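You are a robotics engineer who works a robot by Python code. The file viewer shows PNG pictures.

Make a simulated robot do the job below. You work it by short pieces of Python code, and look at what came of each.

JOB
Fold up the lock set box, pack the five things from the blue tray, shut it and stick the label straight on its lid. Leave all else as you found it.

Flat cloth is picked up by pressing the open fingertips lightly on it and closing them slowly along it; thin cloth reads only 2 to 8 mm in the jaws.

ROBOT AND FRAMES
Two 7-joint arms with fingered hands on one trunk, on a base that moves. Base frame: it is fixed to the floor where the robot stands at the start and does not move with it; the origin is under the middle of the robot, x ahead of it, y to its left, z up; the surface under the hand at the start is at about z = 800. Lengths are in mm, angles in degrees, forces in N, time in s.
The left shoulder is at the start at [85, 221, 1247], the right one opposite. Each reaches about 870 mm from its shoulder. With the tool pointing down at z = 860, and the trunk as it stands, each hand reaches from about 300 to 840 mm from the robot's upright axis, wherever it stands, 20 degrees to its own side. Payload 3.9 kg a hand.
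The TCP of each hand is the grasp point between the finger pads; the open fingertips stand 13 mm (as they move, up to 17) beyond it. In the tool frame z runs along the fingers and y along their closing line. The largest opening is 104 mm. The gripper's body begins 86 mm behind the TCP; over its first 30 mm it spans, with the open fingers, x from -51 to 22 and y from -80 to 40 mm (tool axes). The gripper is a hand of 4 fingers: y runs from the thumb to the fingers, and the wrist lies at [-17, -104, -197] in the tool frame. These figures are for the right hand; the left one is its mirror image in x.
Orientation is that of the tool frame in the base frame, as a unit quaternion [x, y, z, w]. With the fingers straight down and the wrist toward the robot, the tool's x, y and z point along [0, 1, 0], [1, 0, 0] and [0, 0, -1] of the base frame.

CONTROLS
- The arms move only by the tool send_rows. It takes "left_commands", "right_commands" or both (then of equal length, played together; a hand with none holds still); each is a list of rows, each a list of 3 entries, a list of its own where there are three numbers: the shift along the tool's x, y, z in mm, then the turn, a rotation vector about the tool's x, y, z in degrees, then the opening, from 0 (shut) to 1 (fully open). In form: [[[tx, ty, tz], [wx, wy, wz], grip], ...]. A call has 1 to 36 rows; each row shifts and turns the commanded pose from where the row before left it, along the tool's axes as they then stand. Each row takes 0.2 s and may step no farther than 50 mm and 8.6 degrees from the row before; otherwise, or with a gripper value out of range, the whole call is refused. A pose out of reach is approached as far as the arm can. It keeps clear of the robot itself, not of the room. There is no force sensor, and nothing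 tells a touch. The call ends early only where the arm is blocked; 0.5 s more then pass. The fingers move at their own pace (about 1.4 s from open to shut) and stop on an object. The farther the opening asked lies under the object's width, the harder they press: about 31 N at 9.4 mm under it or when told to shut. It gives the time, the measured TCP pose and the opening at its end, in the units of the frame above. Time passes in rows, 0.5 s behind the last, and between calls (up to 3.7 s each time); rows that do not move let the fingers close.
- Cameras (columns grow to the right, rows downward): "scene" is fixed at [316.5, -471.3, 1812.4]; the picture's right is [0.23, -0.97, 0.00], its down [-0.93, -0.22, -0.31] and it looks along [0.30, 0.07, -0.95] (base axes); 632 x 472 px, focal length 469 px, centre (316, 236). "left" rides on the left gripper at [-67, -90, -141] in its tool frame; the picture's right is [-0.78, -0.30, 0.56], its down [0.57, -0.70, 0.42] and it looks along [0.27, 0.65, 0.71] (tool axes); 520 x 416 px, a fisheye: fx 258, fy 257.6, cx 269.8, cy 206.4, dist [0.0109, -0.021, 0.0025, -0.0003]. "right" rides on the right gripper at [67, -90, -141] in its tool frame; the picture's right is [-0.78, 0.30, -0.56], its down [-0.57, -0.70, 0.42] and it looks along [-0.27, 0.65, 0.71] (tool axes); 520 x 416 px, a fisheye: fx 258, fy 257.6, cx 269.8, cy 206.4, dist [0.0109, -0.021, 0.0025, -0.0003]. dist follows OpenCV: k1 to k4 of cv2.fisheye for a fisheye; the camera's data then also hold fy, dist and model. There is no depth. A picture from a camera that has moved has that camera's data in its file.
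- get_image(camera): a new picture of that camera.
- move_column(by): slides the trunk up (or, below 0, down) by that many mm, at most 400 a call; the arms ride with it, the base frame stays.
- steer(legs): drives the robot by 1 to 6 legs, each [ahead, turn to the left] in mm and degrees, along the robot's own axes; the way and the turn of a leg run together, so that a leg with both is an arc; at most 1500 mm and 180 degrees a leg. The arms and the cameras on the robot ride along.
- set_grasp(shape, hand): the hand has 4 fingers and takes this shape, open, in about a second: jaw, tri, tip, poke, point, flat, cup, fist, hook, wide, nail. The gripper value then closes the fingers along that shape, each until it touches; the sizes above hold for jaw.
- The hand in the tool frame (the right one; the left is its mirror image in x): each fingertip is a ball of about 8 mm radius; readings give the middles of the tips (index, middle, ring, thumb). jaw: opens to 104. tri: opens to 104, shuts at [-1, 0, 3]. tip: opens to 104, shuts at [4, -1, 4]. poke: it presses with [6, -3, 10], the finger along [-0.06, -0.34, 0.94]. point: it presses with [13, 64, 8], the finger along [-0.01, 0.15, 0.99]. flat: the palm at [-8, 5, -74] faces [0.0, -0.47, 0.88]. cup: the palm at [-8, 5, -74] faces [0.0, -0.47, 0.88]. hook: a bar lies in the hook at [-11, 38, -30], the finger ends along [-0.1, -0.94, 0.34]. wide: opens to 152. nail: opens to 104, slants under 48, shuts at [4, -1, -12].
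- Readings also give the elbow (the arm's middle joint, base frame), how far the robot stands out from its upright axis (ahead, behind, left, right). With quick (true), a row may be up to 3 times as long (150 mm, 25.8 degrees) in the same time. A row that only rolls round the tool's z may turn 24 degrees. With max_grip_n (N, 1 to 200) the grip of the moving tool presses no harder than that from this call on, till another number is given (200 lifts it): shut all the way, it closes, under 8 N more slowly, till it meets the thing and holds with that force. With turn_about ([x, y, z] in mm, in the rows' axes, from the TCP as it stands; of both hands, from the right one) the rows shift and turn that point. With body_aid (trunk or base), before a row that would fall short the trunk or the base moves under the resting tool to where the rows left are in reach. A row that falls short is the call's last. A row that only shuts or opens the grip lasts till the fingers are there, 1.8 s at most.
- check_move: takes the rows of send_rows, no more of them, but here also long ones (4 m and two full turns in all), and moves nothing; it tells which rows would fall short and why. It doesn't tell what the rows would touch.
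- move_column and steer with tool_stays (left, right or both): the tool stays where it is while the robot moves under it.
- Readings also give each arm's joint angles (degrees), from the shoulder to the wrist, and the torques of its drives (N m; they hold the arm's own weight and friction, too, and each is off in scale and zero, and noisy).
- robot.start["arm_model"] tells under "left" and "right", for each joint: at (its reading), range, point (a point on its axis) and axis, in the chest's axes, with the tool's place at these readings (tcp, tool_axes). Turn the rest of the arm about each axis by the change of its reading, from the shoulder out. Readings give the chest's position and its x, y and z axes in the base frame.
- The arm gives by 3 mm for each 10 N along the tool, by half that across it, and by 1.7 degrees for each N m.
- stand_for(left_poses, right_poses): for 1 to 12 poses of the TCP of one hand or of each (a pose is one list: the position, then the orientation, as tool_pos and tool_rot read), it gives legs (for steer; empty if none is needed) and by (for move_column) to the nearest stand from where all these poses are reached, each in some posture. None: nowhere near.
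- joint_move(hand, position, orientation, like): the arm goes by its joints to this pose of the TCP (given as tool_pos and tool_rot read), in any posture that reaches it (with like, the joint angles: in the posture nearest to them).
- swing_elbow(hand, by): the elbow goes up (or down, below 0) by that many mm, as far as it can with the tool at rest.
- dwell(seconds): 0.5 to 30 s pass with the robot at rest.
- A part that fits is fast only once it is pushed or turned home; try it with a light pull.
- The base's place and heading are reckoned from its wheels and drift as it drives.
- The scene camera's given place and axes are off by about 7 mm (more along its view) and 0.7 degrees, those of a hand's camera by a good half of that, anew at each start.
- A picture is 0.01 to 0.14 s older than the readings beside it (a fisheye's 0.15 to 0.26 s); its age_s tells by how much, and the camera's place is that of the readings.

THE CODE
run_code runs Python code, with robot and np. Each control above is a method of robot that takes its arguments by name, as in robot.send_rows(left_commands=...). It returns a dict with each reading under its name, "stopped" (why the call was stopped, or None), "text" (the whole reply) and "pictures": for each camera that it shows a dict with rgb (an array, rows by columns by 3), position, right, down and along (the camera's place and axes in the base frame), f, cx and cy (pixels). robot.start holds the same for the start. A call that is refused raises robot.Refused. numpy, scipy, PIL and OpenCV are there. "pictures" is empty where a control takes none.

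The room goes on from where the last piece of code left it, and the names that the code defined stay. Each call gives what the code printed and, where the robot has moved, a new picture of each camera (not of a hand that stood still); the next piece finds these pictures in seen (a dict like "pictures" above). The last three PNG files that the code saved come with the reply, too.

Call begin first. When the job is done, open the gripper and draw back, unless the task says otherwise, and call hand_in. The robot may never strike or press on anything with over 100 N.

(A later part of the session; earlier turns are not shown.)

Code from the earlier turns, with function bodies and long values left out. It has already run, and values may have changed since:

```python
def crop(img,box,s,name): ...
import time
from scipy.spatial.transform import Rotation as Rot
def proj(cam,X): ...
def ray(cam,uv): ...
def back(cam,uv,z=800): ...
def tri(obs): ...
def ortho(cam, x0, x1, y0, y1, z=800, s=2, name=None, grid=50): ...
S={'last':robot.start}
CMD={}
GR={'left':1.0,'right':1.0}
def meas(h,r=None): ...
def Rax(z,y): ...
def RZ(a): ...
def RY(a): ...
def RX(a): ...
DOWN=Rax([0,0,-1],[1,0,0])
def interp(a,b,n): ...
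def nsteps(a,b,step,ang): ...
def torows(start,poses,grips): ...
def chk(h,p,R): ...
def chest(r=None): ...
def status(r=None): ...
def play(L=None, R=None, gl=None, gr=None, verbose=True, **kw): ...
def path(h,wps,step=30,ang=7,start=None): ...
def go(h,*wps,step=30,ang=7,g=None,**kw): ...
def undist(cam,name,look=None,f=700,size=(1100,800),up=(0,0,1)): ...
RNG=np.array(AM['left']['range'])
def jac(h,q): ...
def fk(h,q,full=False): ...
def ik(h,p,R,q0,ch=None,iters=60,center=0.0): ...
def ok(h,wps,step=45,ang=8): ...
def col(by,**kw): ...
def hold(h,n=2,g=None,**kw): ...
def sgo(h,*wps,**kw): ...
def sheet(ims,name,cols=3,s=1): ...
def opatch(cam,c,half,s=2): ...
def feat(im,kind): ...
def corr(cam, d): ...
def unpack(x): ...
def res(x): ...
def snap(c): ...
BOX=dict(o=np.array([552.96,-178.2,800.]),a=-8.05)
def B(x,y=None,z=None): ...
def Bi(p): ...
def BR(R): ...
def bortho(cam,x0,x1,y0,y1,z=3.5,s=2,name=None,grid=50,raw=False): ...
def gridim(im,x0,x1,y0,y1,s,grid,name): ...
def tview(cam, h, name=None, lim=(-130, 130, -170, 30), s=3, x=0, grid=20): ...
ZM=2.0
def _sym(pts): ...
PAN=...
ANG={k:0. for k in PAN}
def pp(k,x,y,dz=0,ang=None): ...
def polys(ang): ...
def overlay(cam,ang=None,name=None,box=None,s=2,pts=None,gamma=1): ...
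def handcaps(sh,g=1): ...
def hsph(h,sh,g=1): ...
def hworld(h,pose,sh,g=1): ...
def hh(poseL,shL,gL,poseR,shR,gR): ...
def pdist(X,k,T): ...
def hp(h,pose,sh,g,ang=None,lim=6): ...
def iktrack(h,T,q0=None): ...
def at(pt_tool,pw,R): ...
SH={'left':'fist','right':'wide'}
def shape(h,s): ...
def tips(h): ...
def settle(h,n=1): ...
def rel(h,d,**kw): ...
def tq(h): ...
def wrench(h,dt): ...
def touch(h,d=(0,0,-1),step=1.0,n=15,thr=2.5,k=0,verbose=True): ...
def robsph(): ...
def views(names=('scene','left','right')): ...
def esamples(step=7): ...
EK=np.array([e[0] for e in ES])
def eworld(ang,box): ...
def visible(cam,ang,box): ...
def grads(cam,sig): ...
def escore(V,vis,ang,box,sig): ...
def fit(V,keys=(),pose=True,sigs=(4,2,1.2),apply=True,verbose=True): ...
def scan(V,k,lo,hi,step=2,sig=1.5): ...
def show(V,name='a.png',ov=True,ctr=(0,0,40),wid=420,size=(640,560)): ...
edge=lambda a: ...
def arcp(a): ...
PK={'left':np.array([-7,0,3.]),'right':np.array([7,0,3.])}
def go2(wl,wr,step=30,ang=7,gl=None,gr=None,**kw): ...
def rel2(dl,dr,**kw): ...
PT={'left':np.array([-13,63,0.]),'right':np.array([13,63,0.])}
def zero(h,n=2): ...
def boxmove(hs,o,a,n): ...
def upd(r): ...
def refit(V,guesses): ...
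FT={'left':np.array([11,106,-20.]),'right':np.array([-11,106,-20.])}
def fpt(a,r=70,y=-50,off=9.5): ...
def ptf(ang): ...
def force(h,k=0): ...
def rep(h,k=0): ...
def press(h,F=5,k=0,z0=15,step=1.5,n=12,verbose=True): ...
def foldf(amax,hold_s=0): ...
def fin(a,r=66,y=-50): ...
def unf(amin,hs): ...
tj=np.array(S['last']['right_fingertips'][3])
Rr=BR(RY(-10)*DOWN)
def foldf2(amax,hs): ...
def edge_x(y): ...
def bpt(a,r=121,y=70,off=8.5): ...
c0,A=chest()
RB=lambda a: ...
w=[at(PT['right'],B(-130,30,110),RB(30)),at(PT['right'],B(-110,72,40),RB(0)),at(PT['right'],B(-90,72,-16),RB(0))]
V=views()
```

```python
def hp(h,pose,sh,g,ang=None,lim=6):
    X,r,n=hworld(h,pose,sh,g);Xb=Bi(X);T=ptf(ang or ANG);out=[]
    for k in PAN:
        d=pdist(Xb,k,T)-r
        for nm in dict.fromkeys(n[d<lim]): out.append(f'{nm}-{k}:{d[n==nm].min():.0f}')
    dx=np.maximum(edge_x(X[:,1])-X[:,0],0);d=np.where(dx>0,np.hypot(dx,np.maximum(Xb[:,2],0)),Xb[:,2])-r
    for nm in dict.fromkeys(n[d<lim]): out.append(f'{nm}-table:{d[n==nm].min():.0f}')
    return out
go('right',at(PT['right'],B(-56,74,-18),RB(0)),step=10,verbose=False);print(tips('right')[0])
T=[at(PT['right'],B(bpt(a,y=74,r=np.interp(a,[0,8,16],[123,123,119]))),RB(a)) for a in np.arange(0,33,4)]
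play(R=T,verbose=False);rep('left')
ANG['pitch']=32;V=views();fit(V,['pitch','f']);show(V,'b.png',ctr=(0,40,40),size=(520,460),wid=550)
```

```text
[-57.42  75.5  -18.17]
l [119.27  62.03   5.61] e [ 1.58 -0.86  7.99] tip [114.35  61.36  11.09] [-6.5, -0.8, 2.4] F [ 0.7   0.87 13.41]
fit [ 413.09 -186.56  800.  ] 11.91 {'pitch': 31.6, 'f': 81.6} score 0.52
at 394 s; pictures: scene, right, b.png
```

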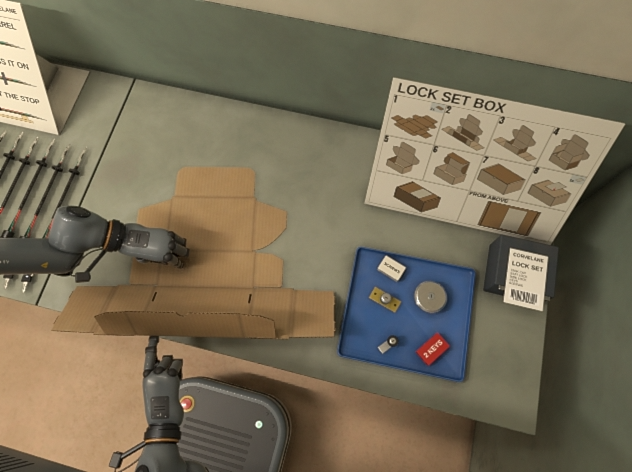

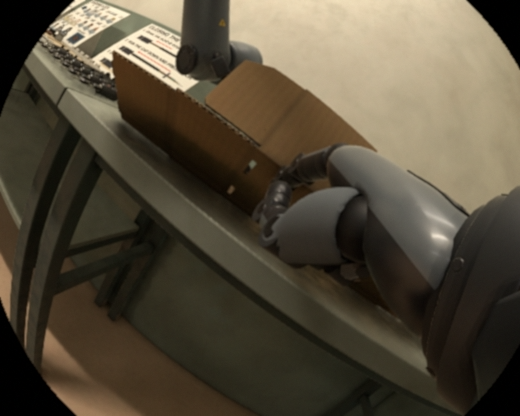

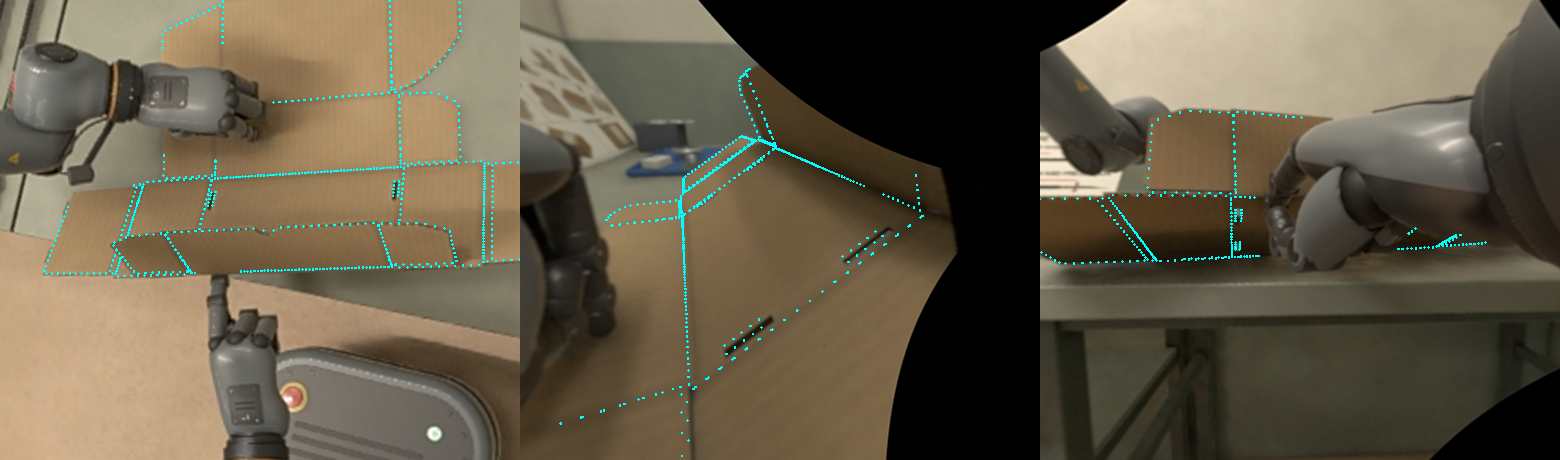

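```python
T=[at(PT['right'],B(bpt(a,y=74,r=117)),RB(a)) for a in np.arange(35,66,5)]
play(R=T,verbose=False);rep('left')
ANG['pitch']=64;V=views();fit(V,['pitch','f']);show(V,'a.png',ctr=(50,40,60),size=(520,460),wid=550)
upd(robot.dwell(seconds=25))
T=[at(PT['right'],B(bpt(a,y=74,r=119)),RB(a)) for a in np.arange(60,14,-5)]
play(R=T,verbose=False)
V=views()
def scanall(V,k,lo,hi,step=2,sig=1.5,pans=None):
    out=[]
    for a in np.arange(lo,hi+.1,step):
        ang=dict(ANG);ang[k]=a;vis=[visible(c,ang,BOX)&(np.isin(EK,pans) if pans else True) for c in V];n=sum(v.sum() for v in vis)
        out.append((escore(V,vis,ang,BOX,sig)/(n+15),a))
    out.sort(reverse=True);ANG[k]=float(out[0][1]);print('scan',k,[(round(float(s_),2),int(a)) for s_,a in out[:4]])
scanall(V,'pitch',10,60);fit(V,['pitch','f']);show(V,'b.png',ctr=(50,40,60),size=(520,460),wid=550)
```

```text
l [115.42  62.21   5.61] e [ 1.71 -3.15  7.59] tip [110.35  60.    10.24] [-6.8, -1.6, 2.6] F [ 1.17 -4.46 10.7 ]
fit [ 413.74 -186.51  800.  ] 11.97 {'pitch': 64.0, 'f': 81.7} score 0.57
scan pitch [(0.53, 42), (0.49, 44), (0.49, 40), (0.43, 38)]
fit [ 412.89 -182.21  800.  ] 11.55 {'pitch': 42.2, 'f': 83.2} score 0.54
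at 423 s; pictures: scene, right, a.png, b.png
```

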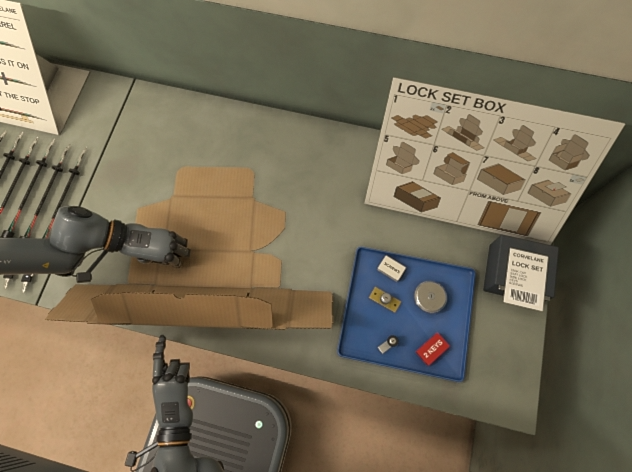

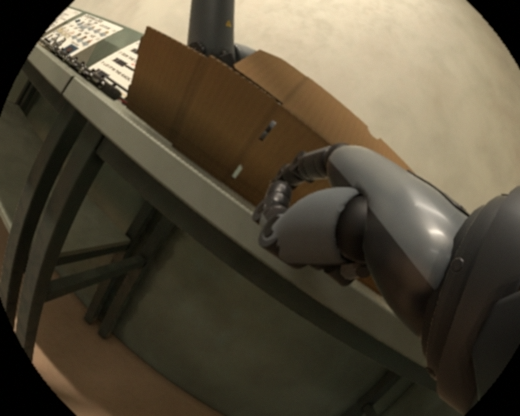

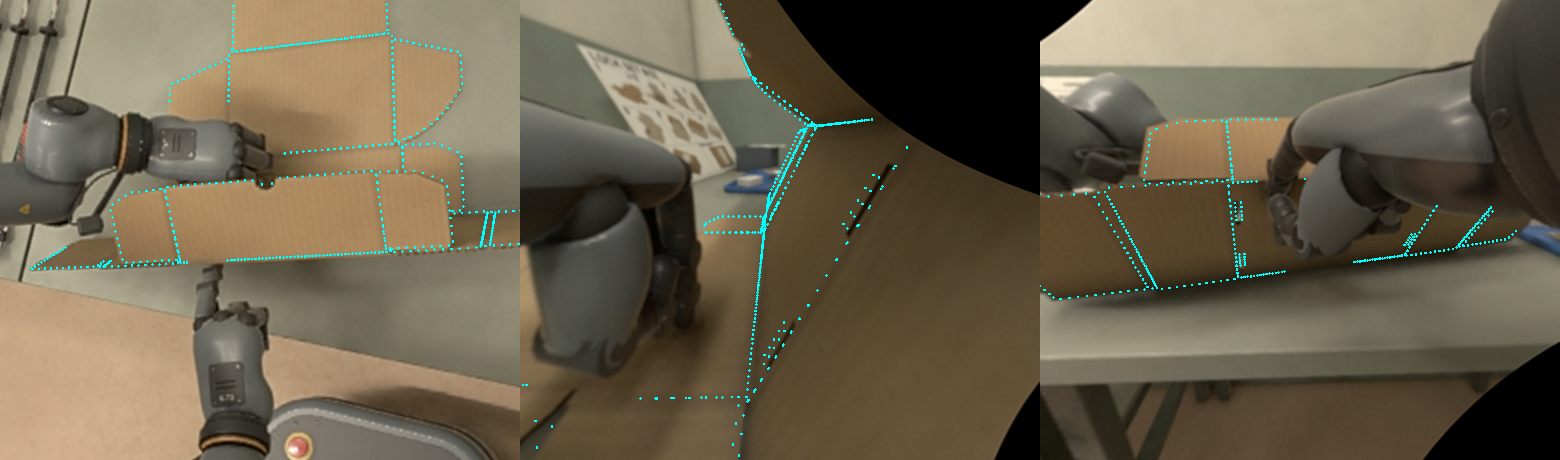

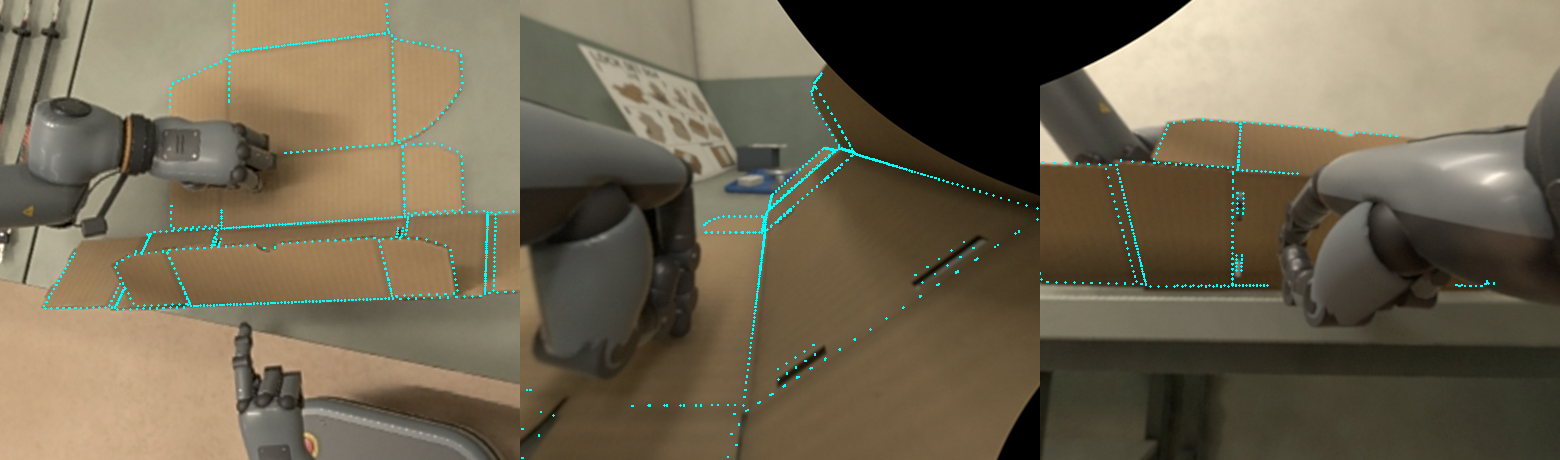

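```python
sgo('right',at(PT['right'],B(-110,40,60),RB(30)),at(PT['right'],B(-90,-200,200),BR(RZ(20)*RY(-15)*DOWN)),step=25,verbose=False)
RLh=CMD['left'][1]
w=[at(PK['left'],B(110,62,50),RLh),at(PK['left'],B(42,62,50),RLh)]
print([hp('left',t,'poke',1,lim=8) for t in path('left',w,step=20)])
for a in (42,30,20,10,0):
    an=dict(ANG,pitch=a,b=42-a);z=2+(66.7-42)*np.tan(np.radians(a))+8.5/np.cos(np.radians(a));print(a,hp('left',at(PK['left'],B(42,62,z),RLh),'poke',1,an,lim=8))
```

```text
[['index-b:8'], [], [], [], ['cam-efl:8'], ['cam-efl:5'], []]
42 ['index-base:-0', 'cam-efl:6']
30 ['index-base:-0', 'cam-efl:3']
20 ['index-base:-0']
10 ['index-base:-0', 'index-table:8']
0 ['index-base:-0', 'index-table:3']
at 427 s; pictures: scene, right
```

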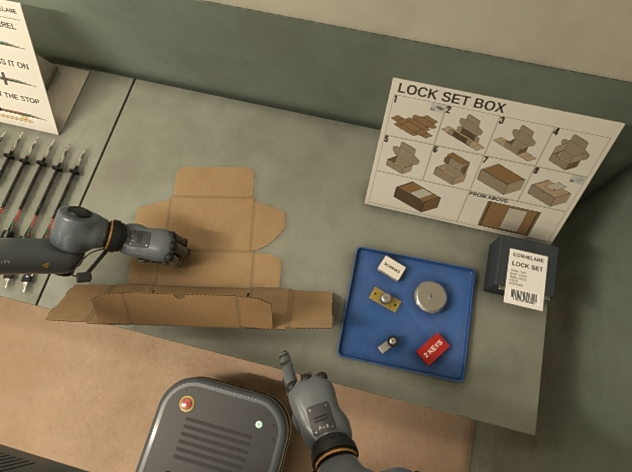

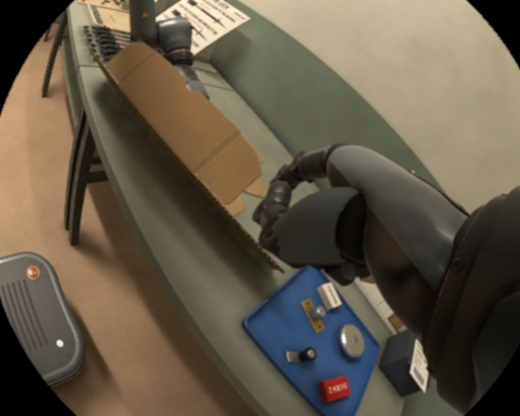

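```python
go('left',*w,step=15,verbose=False)
go('left',at(PK['left'],B(42,62,36),RLh),at(PK['left'],B(36,62,26),RLh),at(PK['left'],B(28,62,13),RLh),step=4,verbose=False);rep('left')
V=views();ANG.update(pitch=3,b=35);scanall(V,'b',10,60,pans=['b','lid','tuck','wl','wr','ebr','ebl']);fit(V,['pitch','b','lid','f'],sigs=(6,3,1.5));show(V,'b.png',ctr=(60,0,40),size=(520,460),wid=600)
```

```text
l [35.02 62.72 15.85] e [ 1.54  1.26 -0.15] tip [29.95 63.25 13.79] [-6.6, 0.3, 2.1] F [2.51 1.99 2.73]
scan b [(0.44, 38), (0.43, 40), (0.4, 42), (0.4, 36)]
fit [ 409.33 -185.02  800.  ] 11.4 {'pitch': 2.4, 'b': 48.7, 'lid': -15.6, 'f': 78.9} score 0.5
at 432 s; pictures: scene, left, b.png
```

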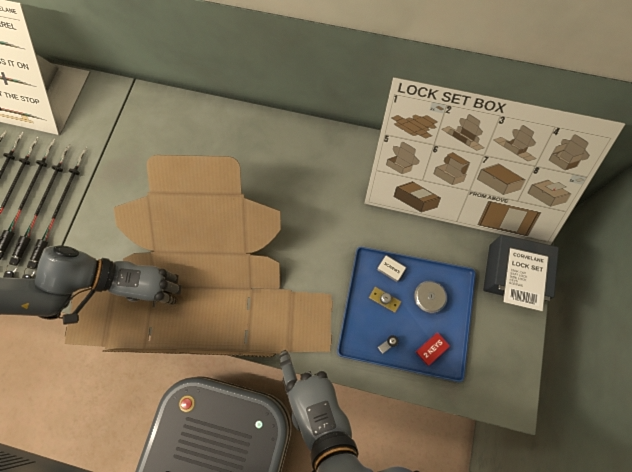

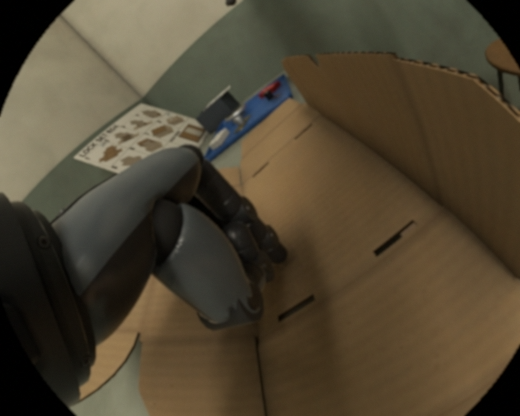

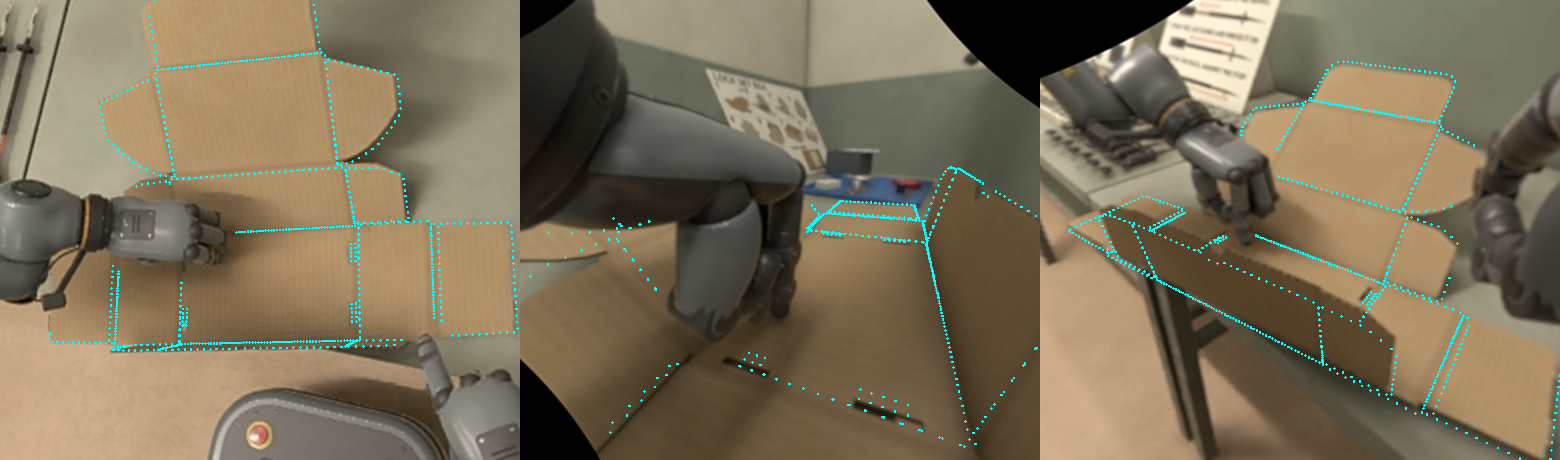

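```python
RLh=BR(RZ(-90)*RY(-15)*DOWN)
go('left',at(PK['left'],B(10,60,12.5),RLh),at(PK['left'],B(-28,45,12.5),RLh),step=10,verbose=False);press('left',12,z0=13,step=2)
V=views();ANG.update(pitch=0,b=42,lid=-4,f=83);fit(V,['b','lid','tuck','f'],sigs=(6,3,1.5));show(V,'b.png',ctr=(60,0,40),size=(520,460),wid=600)
# obstacles: tray, card, label holder (world boxes)
OBST={'tray':([395,-745,780],[655,-468,842]),'card':([745,-900,780],[960,-465,1060]),'holder':([590,-860,780],[720,-735,890]),'wall':([965,-2000,0],[1200,2000,2000]),'forks':([400,190,780],[950,900,840])}
def clear(h,pose,sh,g,ang,other=None,skip=(),T=None):
    X,r,n=hworld(h,pose,sh,g);Xb=Bi(X);T=T or ptf(ang);out={}
    for k in PAN:
        R,t=T[k];near=np.abs((Xb-t)@R[:,2]-ZM)<r+30
        d=np.full(len(r),99.)
        if near.any(): d[near]=pdist(Xb[near],k,T)-r[near]
        out[k]=d
    dx=np.maximum(edge_x(X[:,1])-X[:,0],0);out['table']=np.where(dx>0,np.hypot(dx,np.maximum(Xb[:,2],0)),Xb[:,2])-r
    for k,(lo,hi) in OBST.items(): out[k]=np.linalg.norm(np.maximum(0,np.maximum(lo-X,X-hi)),axis=1)-r
    if other is not None:
        Y,ry=other;out['other']=(np.linalg.norm(X[:,None]-Y[None,::2],axis=2)-ry[None,::2]).min(1)-r
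    return out,n
def oth(h,pose=None):
    o='left' if h=='right' else 'right';X,r,n=hworld(o,pose or CMD[o],SH[o],GR[o]);return X,r
def crep(h,pose,sh,g,ang,other=None,lim=6):
    out,n=clear(h,pose,sh,g,ang,other);return [f'{nm}-{k}:{d[n==nm].min():.0f}' for k,d in out.items() for nm in dict.fromkeys(n[d<lim])]
def optR(h,sh,g,tp,target,ang,R0,other=None,marg=12,wreg=.02,allow=(),Rprev=None,iters=120):
    P_,r,n=hsph(h,sh,g);mg=np.minimum(marg,0.25*(np.linalg.norm(P_-tp,axis=1)-6).clip(0))-1.5;mg[np.isin(n,['wrist','cam','flange'])]=marg+8
    T=ptf(ang)
    def cost(x):
        R=Rot.from_rotvec(np.radians(x))*R0;out,_=clear(h,at(tp,target,R),sh,g,ang,other,T=T);c=wreg*(x@x)
        if Rprev is not None: c+=wreg*2*np.degrees((R*Rprev.inv()).magnitude())**2
        for k,d in out.items():
            v=np.maximum(0,(mg+(10 if k in OBST or k=='other' else 0))-d)
            for (nm,kk) in allow:
                if kk==k: v[n==nm]=0
            c+=v.max()**2+0.1*(v**2).sum()
        return c
    x=np.zeros(3) if Rprev is None else np.degrees((Rprev*R0.inv()).as_rotvec());best=cost(x);st=16;cnt=0
    while st>1 and cnt<iters*3:
        imp=False
        for i in range(3):
            for sg in(1,-1):
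                y=x.copy();y[i]+=sg*st;v=cost(y);cnt+=1
                if v<best-1e-6: best=v;x=y;imp=True;break
        if not imp: st/=2
    return Rot.from_rotvec(np.radians(x))*R0,best
def desc(R):
    M=(RZ(-BOX['a'])*R*DOWN.inv()).as_euler('ZYX',degrees=True);return M.round(0)
def bk(a,r=69,y=-72,off=9): return pp('b',66.7+r,y,-off,dict(ANG,b=a))
t_=time.time();PLAN=[]
for a in (30,42,55,70,85,104):
    an=dict(ANG,b=max(a,42),lid=-3)
    R0=BR(RY(np.interp(a,[30,104],[35,-5]))*RZ(100)*RY(-25)*DOWN)
    R,c=optR('right','point',1,PT['right'],B(bk(a)),an,R0,oth('right'));t=at(PT['right'],B(bk(a)),R);PLAN.append(t)
    print(a,round(c),desc(R),crep('right',t,'point',1,an,oth('right')),iktrack('right',path('right',[t])),hp('left',CMD['left'],'poke',1,an,lim=10))
print(time.time()-t_)
```

```text
l [-21.    45.78   4.95] e [1.11 0.39 8.85] tip [-27.09  46.62  10.57] [-7.2, -1.3, 3.0] F [ 1.81 -1.96 13.2 ]
fit [ 407.45 -184.65  800.  ] 11.18 {'b': 42.8, 'lid': -1.4, 'tuck': -5.4, 'f': 83.6} score 0.57
30 12 [98. -8. 43.] [] (np.float64(515.9), 1, [-65, 146, 8, 83, -141, -40, 171], array([ 262., -602., 1448.])) ['index-base:-8', 'index-table:-5']
42 37 [105. -10.  54.] ['index-b:-0', 'index-lid:1'] (np.float64(534.2), 1, [-65, 146, 6, 85, -144, -39, 171], array([ 261., -602., 1448.])) ['index-base:-8', 'index-table:-5']
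55 8 [ 99. -28.  37.] ['index-b:-0', 'index-lid:2'] (np.float64(530.8), 1, [-65, 146, 19, 69, -154, -67, 171], array([ 265., -597., 1450.])) ['index-base:-8', 'index-table:-5']
70 6 [107. -26.  20.] ['index-b:-0', 'index-lid:2'] (np.float64(478.4), 1, [-65, 146, 23, 72, -153, -64, 171], array([ 266., -596., 1451.])) ['index-base:-8', 'index-table:-5']
85 2 [108. -26.   6.] ['index-b:-0', 'index-lid:2'] (np.float64(437.0), 1, [-65, 146, 26, 74, -147, -64, 171], array([ 267., -595., 1452.])) ['index-base:-8', 'index-table:-5']
104 2 [109. -20.  -3.] ['index-b:-0', 'index-lid:4'] (np.float64(383.7), 1, [-65, 146, 27, 80, -145, -57, 171], array([ 268., -594., 1452.])) ['index-base:-8', 'wrist-wl:-12', 'flange-wl:-4', 'index-table:-5']
1.7195117473602295
at 437 s; pictures: scene, left, b.png
```

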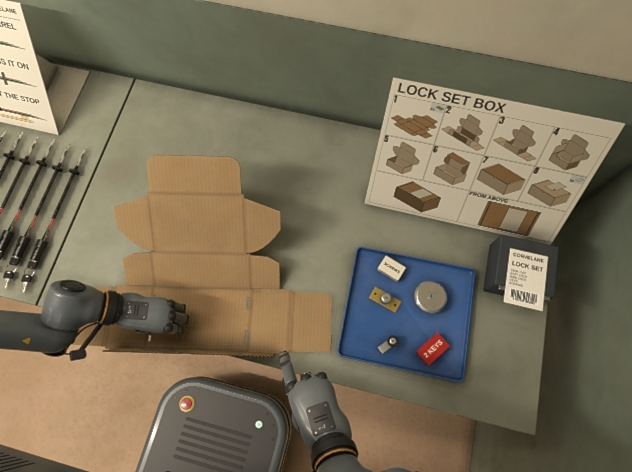

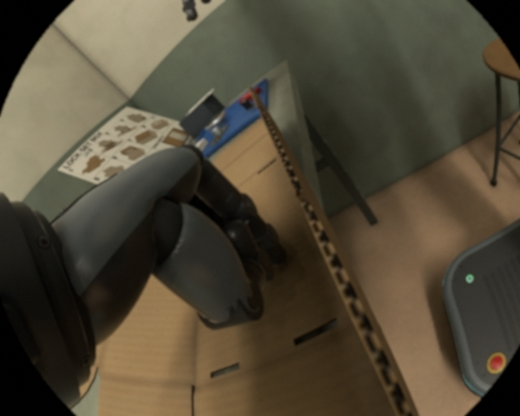

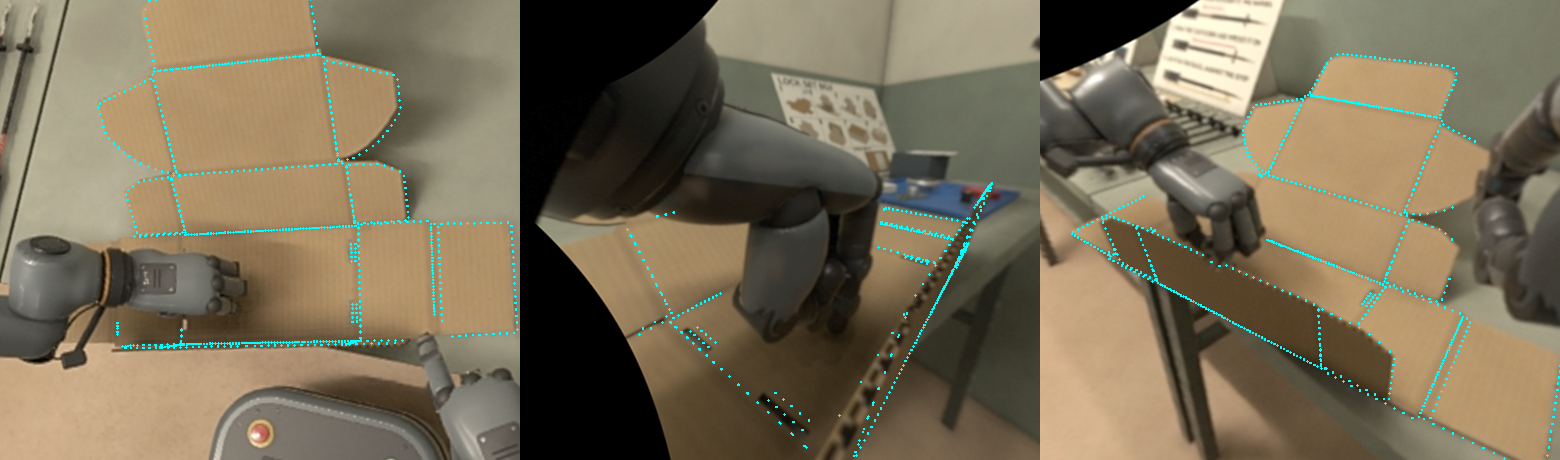

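```python
RLh=BR(RZ(-76)*RY(-18)*DOWN)
tipc=CMD['left'][0]+CMD['left'][1].apply(PK['left'])
t=at(PK['left'],tipc,RLh);print(hp('left',t,'poke',1,dict(ANG,b=106,lid=2),lim=10))
go('left',t,ang=3,verbose=False);rep('left')
QN=[40,50,-85,95,15,10,40]
q=np.array(QN,float)
for t in PLAN:
    q,e,pts=ik('right',*t,q,center=.2);print(q.round(),round(e,1),pts[3].round(),pts[5].round())
print(S['last']['right_joint angles'])
```

```text
['index-base:-8', 'thumb-base:10', 'palm-lid:10', 'index-table:-5']
l [-19.84  46.75   4.91] e [-0.25  1.41  6.89] tip [-27.    47.33   9.62] [-6.9, -1.5, 1.8] F [ 2.47  1.74 13.66]
[  68.   19. -146.   21.   78.  114.   61.] 394.7 [ 384. -438. 1208.] [ 699. -470. 1052.]
[  69.   18. -146.   21.   83.  114.   72.] 423.3 [ 386. -431. 1211.] [ 703. -461. 1058.]
[  63.   18. -146.   21.   82.  114.   54.] 343.8 [ 372. -439. 1185.] [ 672. -477. 1004.]
[  66.   17. -146.   21.   64.  112.   37.] 275.6 [ 379. -432. 1197.] [ 689. -443. 1029.]
[  65.   18. -146.   28.   37.   90.   35.] 65.2 [ 377. -439. 1194.] [ 659. -418.  986.]
[ 54.  39. -97.  50. -24.  72.  45.] 0.0 [ 345. -531. 1196.] [ 610. -429.  998.]
[-35.4, 129.5, -31.5, 135.9, -87.7, -38.3, 166.6]
at 439 s; pictures: scene, left
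```

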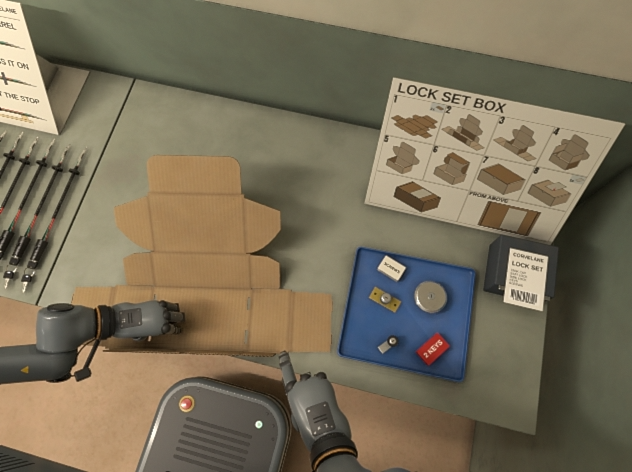

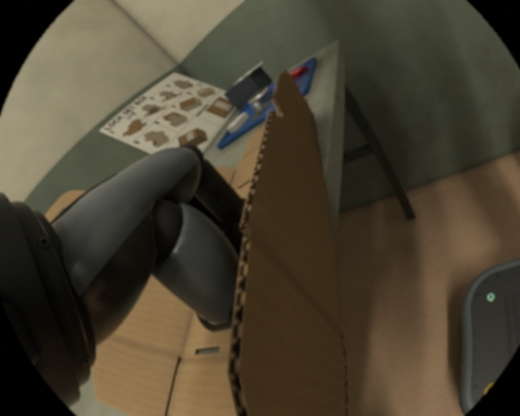

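```python
SEEDS=[[40,50,-85,95,15,10,40],[20,50,-50,110,10,-60,60],[0,30,-60,100,-80,-50,100],[30,60,-80,100,80,-30,-40],[30,40,-70,90,60,40,-60],[20,40,-60,90,-60,40,0],[30,40,-70,90,0,30,-90],[30,40,-70,90,0,30,130]]
def iks(h,pose,ch=None):
    out=[]
    for s_ in SEEDS:
        q,e,pts=ik(h,*pose,s_,ch=ch,iters=40,center=.2)
        if e<2: out.append((round(np.minimum(q-RNG[:,0],RNG[:,1]-q).min()),q.round().astype(int).tolist(),pts[3].round().tolist()))
    out.sort(key=lambda t:-t[0]);return out
def Rflat(fdir,palm):
    # orientation with the flat fingers along fdir and the palm facing 'palm' (box frame)
    f=np.array(fdir,float);f/=np.linalg.norm(f);n=np.array(palm,float);n-=f*(n@f);n/=np.linalg.norm(n)
    ft=np.array([0,.82,.572]);nt=np.array([0,-.572,.82])
    return BR(Rot.from_matrix(np.stack([f,n,np.cross(f,n)],1)@np.stack([ft,nt,np.cross(ft,nt)],1).T))
PLAN=[]
for a in (30,42,55,70,85,104):
    an=dict(ANG,b=max(a,42),lid=-3);aa=np.radians(max(a,42))
    nrm=np.array([-np.sin(aa),0,np.cos(aa)]);up=np.array([np.cos(aa),0,np.sin(aa)])
    R0=Rflat(np.array([0,1,0])+.2*nrm-.35*up,nrm)
    R,c=optR('right','flat',1,FT['right'],B(bk(a,r=66,y=-60)),an,R0,oth('right'),allow=[('index','b'),('ring','b')]);t=at(FT['right'],B(bk(a,r=66,y=-60)),R);PLAN.append(t)
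    print(a,round(c),desc(R),crep('right',t,'flat',1,an,oth('right')),iks('right',t)[:2])
```

```text
30 10 [105.  46. 136.] [] []
42 77 [146.  47. 174.] ['middle-b:-0', 'ring-b:-8', 'ring-lid:3', 'ring-ebr:4', 'ring-wr:4'] []
55 11 [105.  36. 132.] ['middle-b:-1', 'ring-b:-3', 'index-lid:4'] []
70 12 [ 95.  40. 115.] ['middle-b:-1', 'ring-b:-3', 'index-lid:4'] []
85 5 [78. 27. 97.] ['middle-b:-1', 'ring-b:-4', 'index-lid:4'] []
104 4 [72. 14. 81.] ['middle-b:-0', 'ring-b:-5', 'index-lid:4'] [(3, [48, 20, -53, 28, 117, -112, -33], [350.0, -451.0, 1156.0]), (3, [49, 20, -54, 28, 119, -112, -34], [351.0, -450.0, 1157.0])]
at 439 s; pictures: none, as the robot has not moved
```

```python
c0,A=chest();print(c0)
RRh=BR(RZ(76)*RY(-18)*DOWN);holdR=at(PK['right'],B(-28,-25,5),RRh)
Xo,ro,_=hworld('right',holdR,'poke',1)
PLAN=[]
for a in (32,42,55,70,85,102):
    an=dict(ANG,b=max(a,42),lid=-3)
    R0=BR(RY(np.interp(a,[30,104],[25,-10]))*RZ(-95)*RY(-25)*DOWN)
    R,c=optR('left','point',1,PT['left'],B(bk(a,y=80)),an,R0,(Xo,ro),wreg=.05);t=at(PT['left'],B(bk(a,y=80)),R);PLAN.append(t)
    print(a,round(c),desc(R),crep('left',t,'point',1,an,(Xo,ro)),(t[0]+R.apply([17,-104,-197])).round(),hp('right',holdR,'poke',1,an,lim=10))
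    for dz in (0,-120,-220): print('   ',dz,iks('left',t,(c0+[0,0,dz],A))[:1])
for dz in (0,-120,-220): print('   ',dz,iks('right',holdR,(c0+[0,0,dz],A))[:1])
```

```text
[  42.4 -178.3 1322.4]
32 44 [-97.  -9. -45.] [] [664. 115. 923.] ['index-base:-6', 'index-table:-2']
    0 []
    -120 [(27, [63, 42, -111, 44, -10, 88, 91], [379.0, 165.0, 1114.0])]
    -220 [(30, [74, 56, -111, 63, -11, 85, 99], [373.0, 206.0, 1089.0])]
42 1507 [-87. -30. -18.] ['index-b:-8', 'index-lid:-9', 'index-ebl:-1', 'thumb-ebl:-4', 'palm-wl:-8', 'index-wl:-10', 'middle-wl:-4'] [545. 166. 912.] ['index-base:-6', 'index-table:-2']
    0 [(48, [39, 45, -94, 50, 2, 65, 53], [304.0, 204.0, 1159.0])]
    -120 [(55, [30, 61, -65, 76, -24, 60, 75], [258.0, 267.0, 1075.0])]
    -220 [(54, [32, 72, -60, 90, -23, 59, 85], [246.0, 296.0, 1027.0])]
55 41 [-95. -24. -39.] ['index-b:-0', 'index-lid:1', 'index-wl:4'] [626. 138. 909.] ['index-base:-6', 'index-table:-2']
    0 []
    -120 [(33, [60, 50, -108, 57, -2, 82, 78], [359.0, 203.0, 1122.0])]
    -220 [(35, [68, 63, -106, 74, -5, 80, 87], [345.0, 240.0, 1086.0])]
70 20 [-100.  -30.  -21.] ['index-b:-1', 'index-lid:1', 'index-wl:3'] [580. 147. 929.] ['index-base:-6', 'index-table:-2']
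    0 [(38, [48, 41, -106, 45, 2, 77, 54], [335.0, 181.0, 1173.0])]
    -120 [(46, [53, 62, -96, 74, -8, 69, 66], [319.0, 251.0, 1132.0])]
    -220 [(47, [62, 74, -96, 88, -8, 68, 75], [303.0, 276.0, 1093.0])]
85 12 [-107.  -27.   -6.] ['index-b:-1', 'index-lid:2', 'index-wl:4'] [543. 140. 967.] ['index-base:-6', 'index-table:-2']
    0 [(51, [44, 55, -96, 67, -9, 59, 48], [308.0, 236.0, 1202.0])]
    -120 [(53, [32, 66, -64, 85, -33, 62, 72], [259.0, 281.0, 1102.0])]
    -220 [(47, [37, 76, -60, 97, -30, 63, 81], [250.0, 301.0, 1054.0])]
102 10 [-113.  -24.   10.] ['index-b:-0', 'index-lid:2', 'index-wl:4'] [496. 135. 986.] ['index-base:-6', 'index-table:-2']
    0 [(63, [23, 58, -64, 78, -35, 52, 49], [235.0, 263.0, 1170.0])]
    -120 [(46, [24, 72, -58, 98, -36, 51, 63], [223.0, 301.0, 1114.0])]
    -220 [(39, [13, 69, -29, 105, -51, 63, 84], [196.0, 303.0, 997.0])]
    0 [(54, [23, 51, -75, 90, -50, 27, 74], [216.0, -604.0, 1141.0])]
    -120 [(33, [36, 66, -80, 111, -53, 22, 92], [241.0, -645.0, 1105.0])]
    -220 [(21, [44, 76, -75, 123, -56, 26, 108], [240.0, -663.0, 1063.0])]
at 439 s; pictures: none, as the robot has not moved
```

```python
print(S['last']['right_elbow'])
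r=upd(robot.swing_elbow(hand='right',by=-300));status();print(r['right_elbow'])
shape('right','jaw');shape('right','poke')
t=ok('right',[at(PK['right'],B(-30,-150,170),BR(RZ(50)*RY(-10)*DOWN))]);print(t)
```

```text
[167.0, -644.8, 1467.3]
left p [ 378.6 -142.5  812.4] err [-0.32  0.13  7.49] aerr [-0.79 -0.32 -0.24] gap 0.3 q [4, 55, -70, 110, -6, -4, 31]
right p [ 320.8 -437.3  983.9] err [1.09 1.81 0.21] aerr [-0.14 -0.25  0.22] gap 96.1 q [24, 120, -88, 138, -102, -24, 168]
t 440.8 stopped None
[95.5, -667.6, 1442.3]
right hand would fall short: row 2, 3, 4 (row 2: joint 7 at its end (1 is at the shoulder); short by 11.0 mm and 3.0 degrees; another posture of the arm reaches the last pose; with body_aid the robot looks for a place from which the rows are in reach)
right fingertips at the last pose, as now bent (base frame): [[405.0, -340.0, 971.0], [416.0, -355.0, 1016.0], [431.0, -368.0, 1019.0], [394.0, -337.0, 1007.0]]
at 443 s; pictures: scene, right
```

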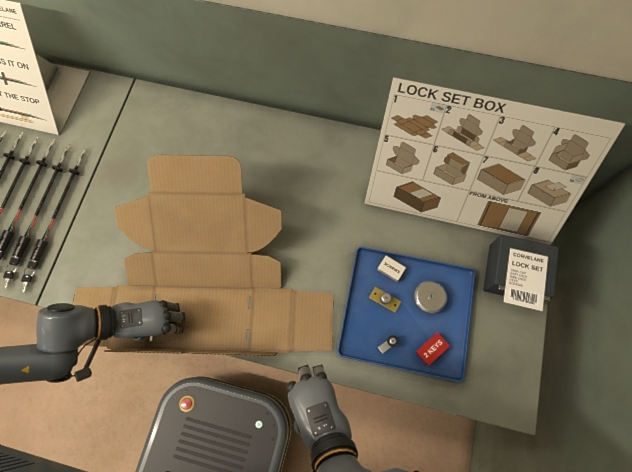

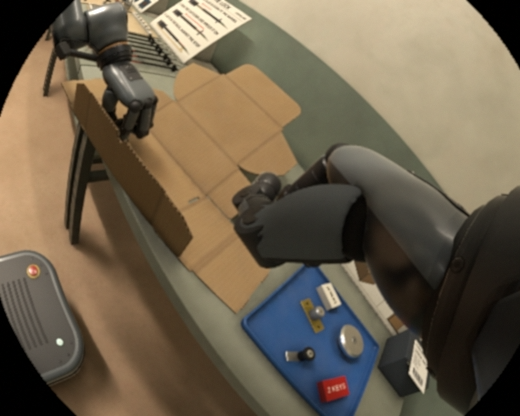

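```python
print(S['last']['right_fingertips'])
def jsim(h,q1):
    q0=np.array(S['last'][h+'_joint angles']);c0,A=chest();worst={};zmin=9e9
    for s_ in np.linspace(0,1,21):
        p,R=fk(h,q0+(np.array(q1)-q0)*s_);pose=(A@p+c0,Rot.from_matrix(A@R))
        out,n=clear(h,pose,SH[h],GR[h],ANG,oth(h))
        for k,d in out.items(): worst[k]=min(worst.get(k,999),d.min())
    return {k:round(float(v)) for k,v in worst.items() if v<90}
def jmove(h,pose,like=None,force_=False,minc=25):
    if like is None: like=iks(h,pose)[0][1]
    else: like=ik(h,*pose,like,center=.2)[0].round().tolist()
    w=jsim(h,like);print('jmove',like,w)
    if w and min(w.values())<minc and not force_: print('NOT MOVED');return None
    r=upd(robot.joint_move(hand=h,position=[float(v) for v in pose[0]],orientation=[float(v) for v in pose[1].as_quat()],like=[float(v) for v in like]))
    CMD[h]=(np.array(pose[0],float),pose[1]);status();return r
pose=(np.array([400,-430,1030.]),RZ(60)*RY(-15)*DOWN)
print(iks('right',pose))
jmove('right',pose,[20,60,-70,120,0,-20,40])
```

```text
[[6.2, -3.2, 2.1], [-10.9, -2.9, -44.3], [-29.9, -6.7, -47.9], [17.1, 0.7, -33.5]]
[(23, [-38, 80, 5, 121, -54, 38, 101], [29.0, -682.0, 1291.0]), (22, [-42, 87, 5, 122, -43, 32, 93], [42.0, -687.0, 1322.0]), (8, [33, 116, -84, 136, 10, 21, 45], [103.0, -674.0, 1427.0]), (7, [15, 117, -65, 137, 18, 21, 40], [109.0, -671.0, 1436.0]), (6, [5, 119, -54, 138, 23, 21, 36], [115.0, -668.0, 1443.0]), (6, [-8, 122, -42, 138, 33, 21, 29], [125.0, -661.0, 1455.0]), (5, [48, 116, -76, 138, 159, -21, -86], [106.0, -673.0, 1432.0]), (4, [-42, 79, 19, 140, 108, -37, -48], [21.0, -681.0, 1297.0])]
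jmove [17.0, 117.0, -67.0, 137.0, 17.0, 21.0, 40.0] {}
left p [ 379.8 -144.3  813.1] err [ 0.88 -1.67  8.19] aerr [-0.99 -0.47 -0.12] gap 0.3 q [4, 54, -69, 109, -6, -4, 31]
right p [ 399.2 -431.  1031.1] err [-0.8 -1.   1.1] aerr [0.01 0.08 0.09] gap 0.0 q [20, 117, -70, 137, 16, 20, 41]
t 446.5 stopped None
at 447 s; pictures: scene, right
```

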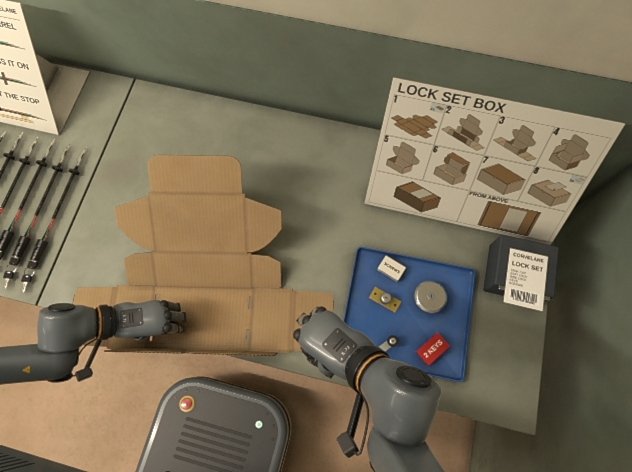

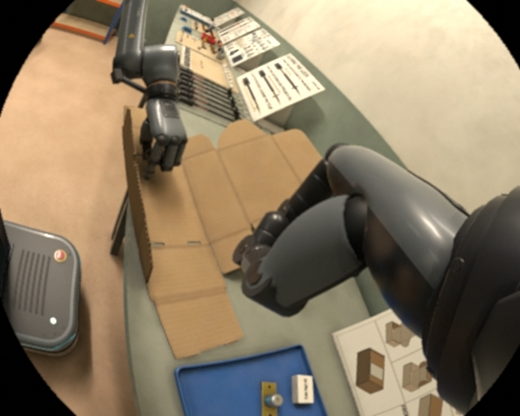

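```python
RRh=BR(RZ(76)*RY(-18)*DOWN)
w=[at(PK['right'],B(-20,-70,120),RRh),at(PK['right'],B(-25,-68,13),RRh)]
print([crep('right',t,'poke',1,ANG,oth('right')) for t in path('right',w,step=40)])
sgo('right',*w,step=20,ang=6,verbose=False);rep_=tips('right');print(rep_[0],S['last']['right_fingertips'][0])
rel('left',[0,0,20],step=8,verbose=False);rel('left',[10,20,100],step=20,verbose=False);rel('left',[40,140,20],step=25,verbose=False)
go('right',at(PK['right'],B(-27,15,13),RRh),step=12,verbose=False);press('right',13,z0=13,step=2)
col(-120,tool_stays='both');rep('right')
shape('left','jaw');shape('left','point')
V=views();fit(V,['b','lid','f']);show(V,'b.png',ctr=(60,0,40),size=(520,460),wid=600)
```

```text
[[], [], [], [], [], [], [], [], ['index-base:2', 'index-table:6']]
[-27.24 -78.68  15.7 ] [7.1, -9.3, -1.0]
r [-20.43  12.41   4.92] e [1.1  1.96 6.38] tip [-24.27  25.67   8.3 ] [7.5, 8.3, 6.0] F [-1.24 -1.78 18.76]
left p [395.4  25.1 945.9] err [-1.56  1.07  0.99] aerr [-0.32 -0.3  -0.01] gap 0.3 q [-15, 120, -36, 143, 44, 20, 14]
right p [ 385.  -173.7  811.8] err [-0.    2.74  6.88] aerr [0.31 0.31 0.09] gap 0.0 q [42, 57, -92, 106, -42, 14, 82]
t 463.9 stopped None
r [-20.43  12.41   4.92] e [0.53 2.69 6.88] tip [-26.68  15.27   7.98] [6.6, -2.6, 3.2] F [-1.59  3.97 18.12]
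fit [ 407.1  -191.15  800.  ] 12.4 {'b': 40.7, 'lid': -3.0, 'f': 84.1} score 0.47
at 466 s; pictures: scene, right, left, b.png
```

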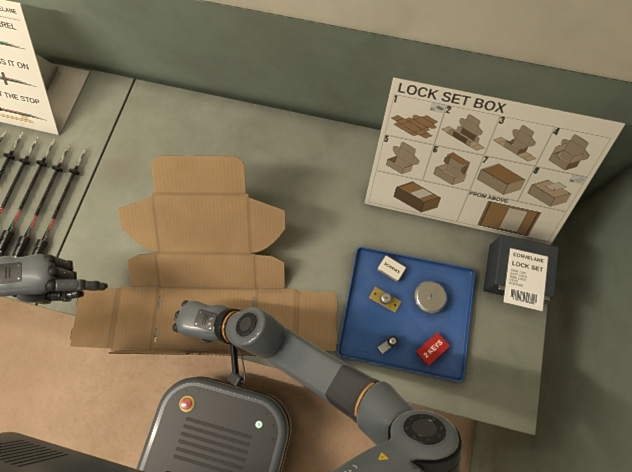

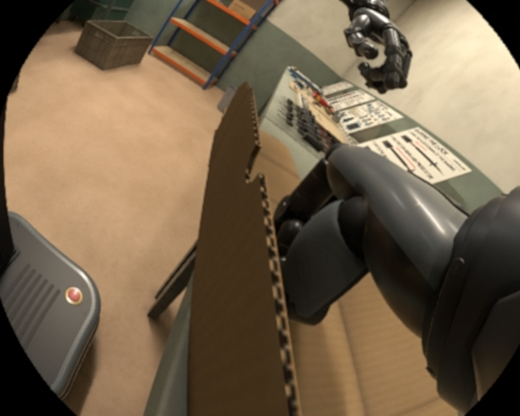

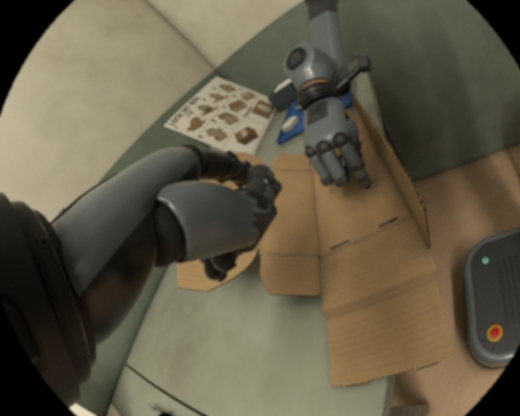

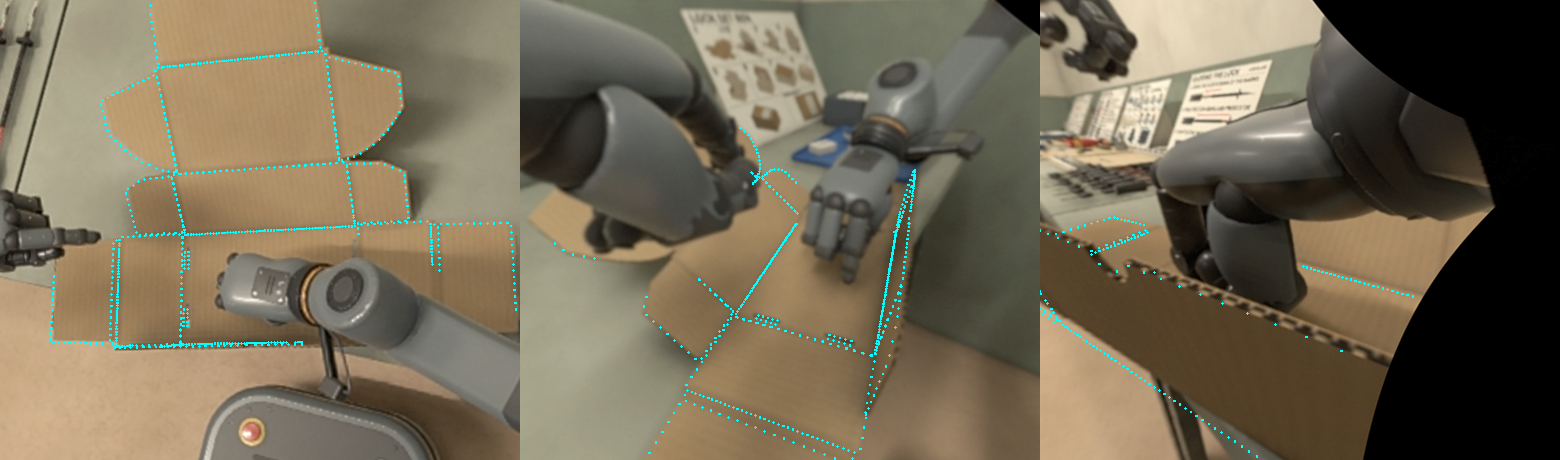

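```python
def EU(y,p,r): return BR(Rot.from_euler('ZYX',[y,p,r],degrees=True)*DOWN)
def trace(h,T,sh=None,g=None,ang=None,other=None,lim=3):
    worst={}
    for i,t in enumerate(T):
        an=ang[i] if isinstance(ang,list) else (ang or ANG)
        gg=g[i] if isinstance(g,list) else (GR[h] if g is None else g)
        ot=other[i] if isinstance(other,list) else (oth(h) if other is None else other)
        out,n=clear(h,t,sh or SH[h],gg,an,ot)
        for k,d in out.items():
            for nm in dict.fromkeys(n[d<(lim+15 if k=='other' or k in OBST else lim)]):
                v=d[n==nm].min();key=f'{nm}-{k}'
                if key not in worst or v<worst[key][0]: worst[key]=(round(float(v)),i)
    return worst
AK=[30,41,55,70,85,102];EUL=[(-98,-12,-47),(-98,-16,-48),(-97,-24,-39),(-101,-29,-22),(-107,-27,-6),(-113,-24,10)]
def bpose(a,r=68): return at(PT['left'],B(bk(a,r=r,y=80)),EU(*[np.interp(a,AK,[e[i] for e in EUL]) for i in range(3)]))
t30=bpose(33)
w=[at(PT['left'],B(110,230,150),EU(-85,-15,-15)),at(PT['left'],B(135,200,60),EU(-98,-8,-45)),at(PT['left'],B(bk(33,y=150))+[0,0,6],EU(-98,-8,-47)),t30]
T1=path('left',w,step=15,ang=5);print(trace('left',T1),ok('left',w))
As=list(np.arange(36,103,3));T2=[bpose(a) for a in As];print(trace('left',T2,ang=[dict(ANG,b=max(a,41)) for a in As]),iktrack('left',T1+T2))
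print(hp('right',CMD['right'],'poke',1,dict(ANG,b=104),lim=10))
```

```text
{} every row is in reach
left fingertips at the last pose, as now bent (base frame): [[516.0, -86.0, 833.0], [565.0, -9.0, 835.0], [579.0, -7.0, 821.0], [527.0, -50.0, 848.0]]
{'index-b': (-1, 2), 'index-lid': (0, 2), 'index-wl': (2, 2)} (np.float64(396.2), 1, [-65, 146, 21, 108, 55, 54, -3], array([ 288.,  229., 1375.]))
['index-base:-8', 'thumb-base:10', 'index-table:-5']
at 466 s; pictures: scene
```

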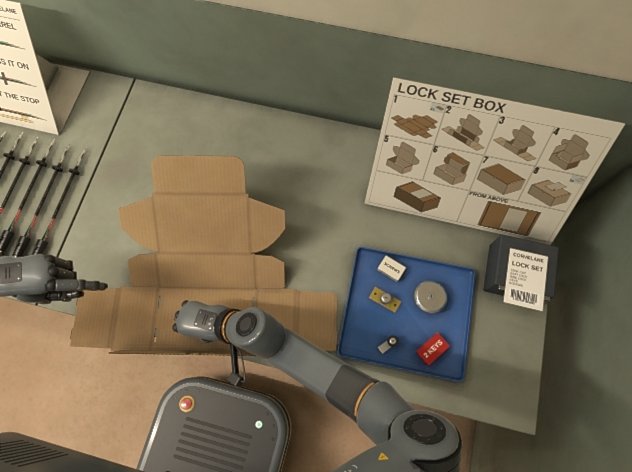

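```python
go('left',at(PT['left'],B(70,215,140),EU(-80,-12,-5)),step=12,ang=4)
print(S['last']['left_elbow'])
r=upd(robot.swing_elbow(hand='left',by=-300));status();print(r['left_elbow'])
T1=path('left',w,step=15,ang=5);print(iktrack('left',T1+T2))
```

```text
left p [416.4  96.8 926.2] err [-1.49  1.24  0.41] aerr [-0.35 -0.08  0.19] gap 96.1 q [-43, 127, -11, 123, 26, 35, 37]
right p [ 385.1 -173.4  811.9] err [0.1  3.04 6.98] aerr [0.2  0.31 0.09] gap 0.0 q [42, 57, -92, 106, -42, 14, 82]
t 468.4 stopped None
[195.4, 285.3, 1377.3]
left p [416.   96.8 926.5] err [-1.89  1.24  0.71] aerr [ 0.1  -0.    0.07] gap 96.1 q [-51, 114, 1, 118, 4, 34, 55]
right p [ 385.1 -173.6  811.9] err [0.1  2.84 6.98] aerr [0.19 0.2  0.07] gap 0.0 q [42, 57, -92, 106, -42, 14, 82]
t 469.4 stopped None
[162.0, 313.8, 1341.7]
(np.float64(397.9), 1, [-65, 146, 21, 108, 55, 54, -3], array([ 288.,  228., 1377.]))
at 469 s; pictures: scene, left
```

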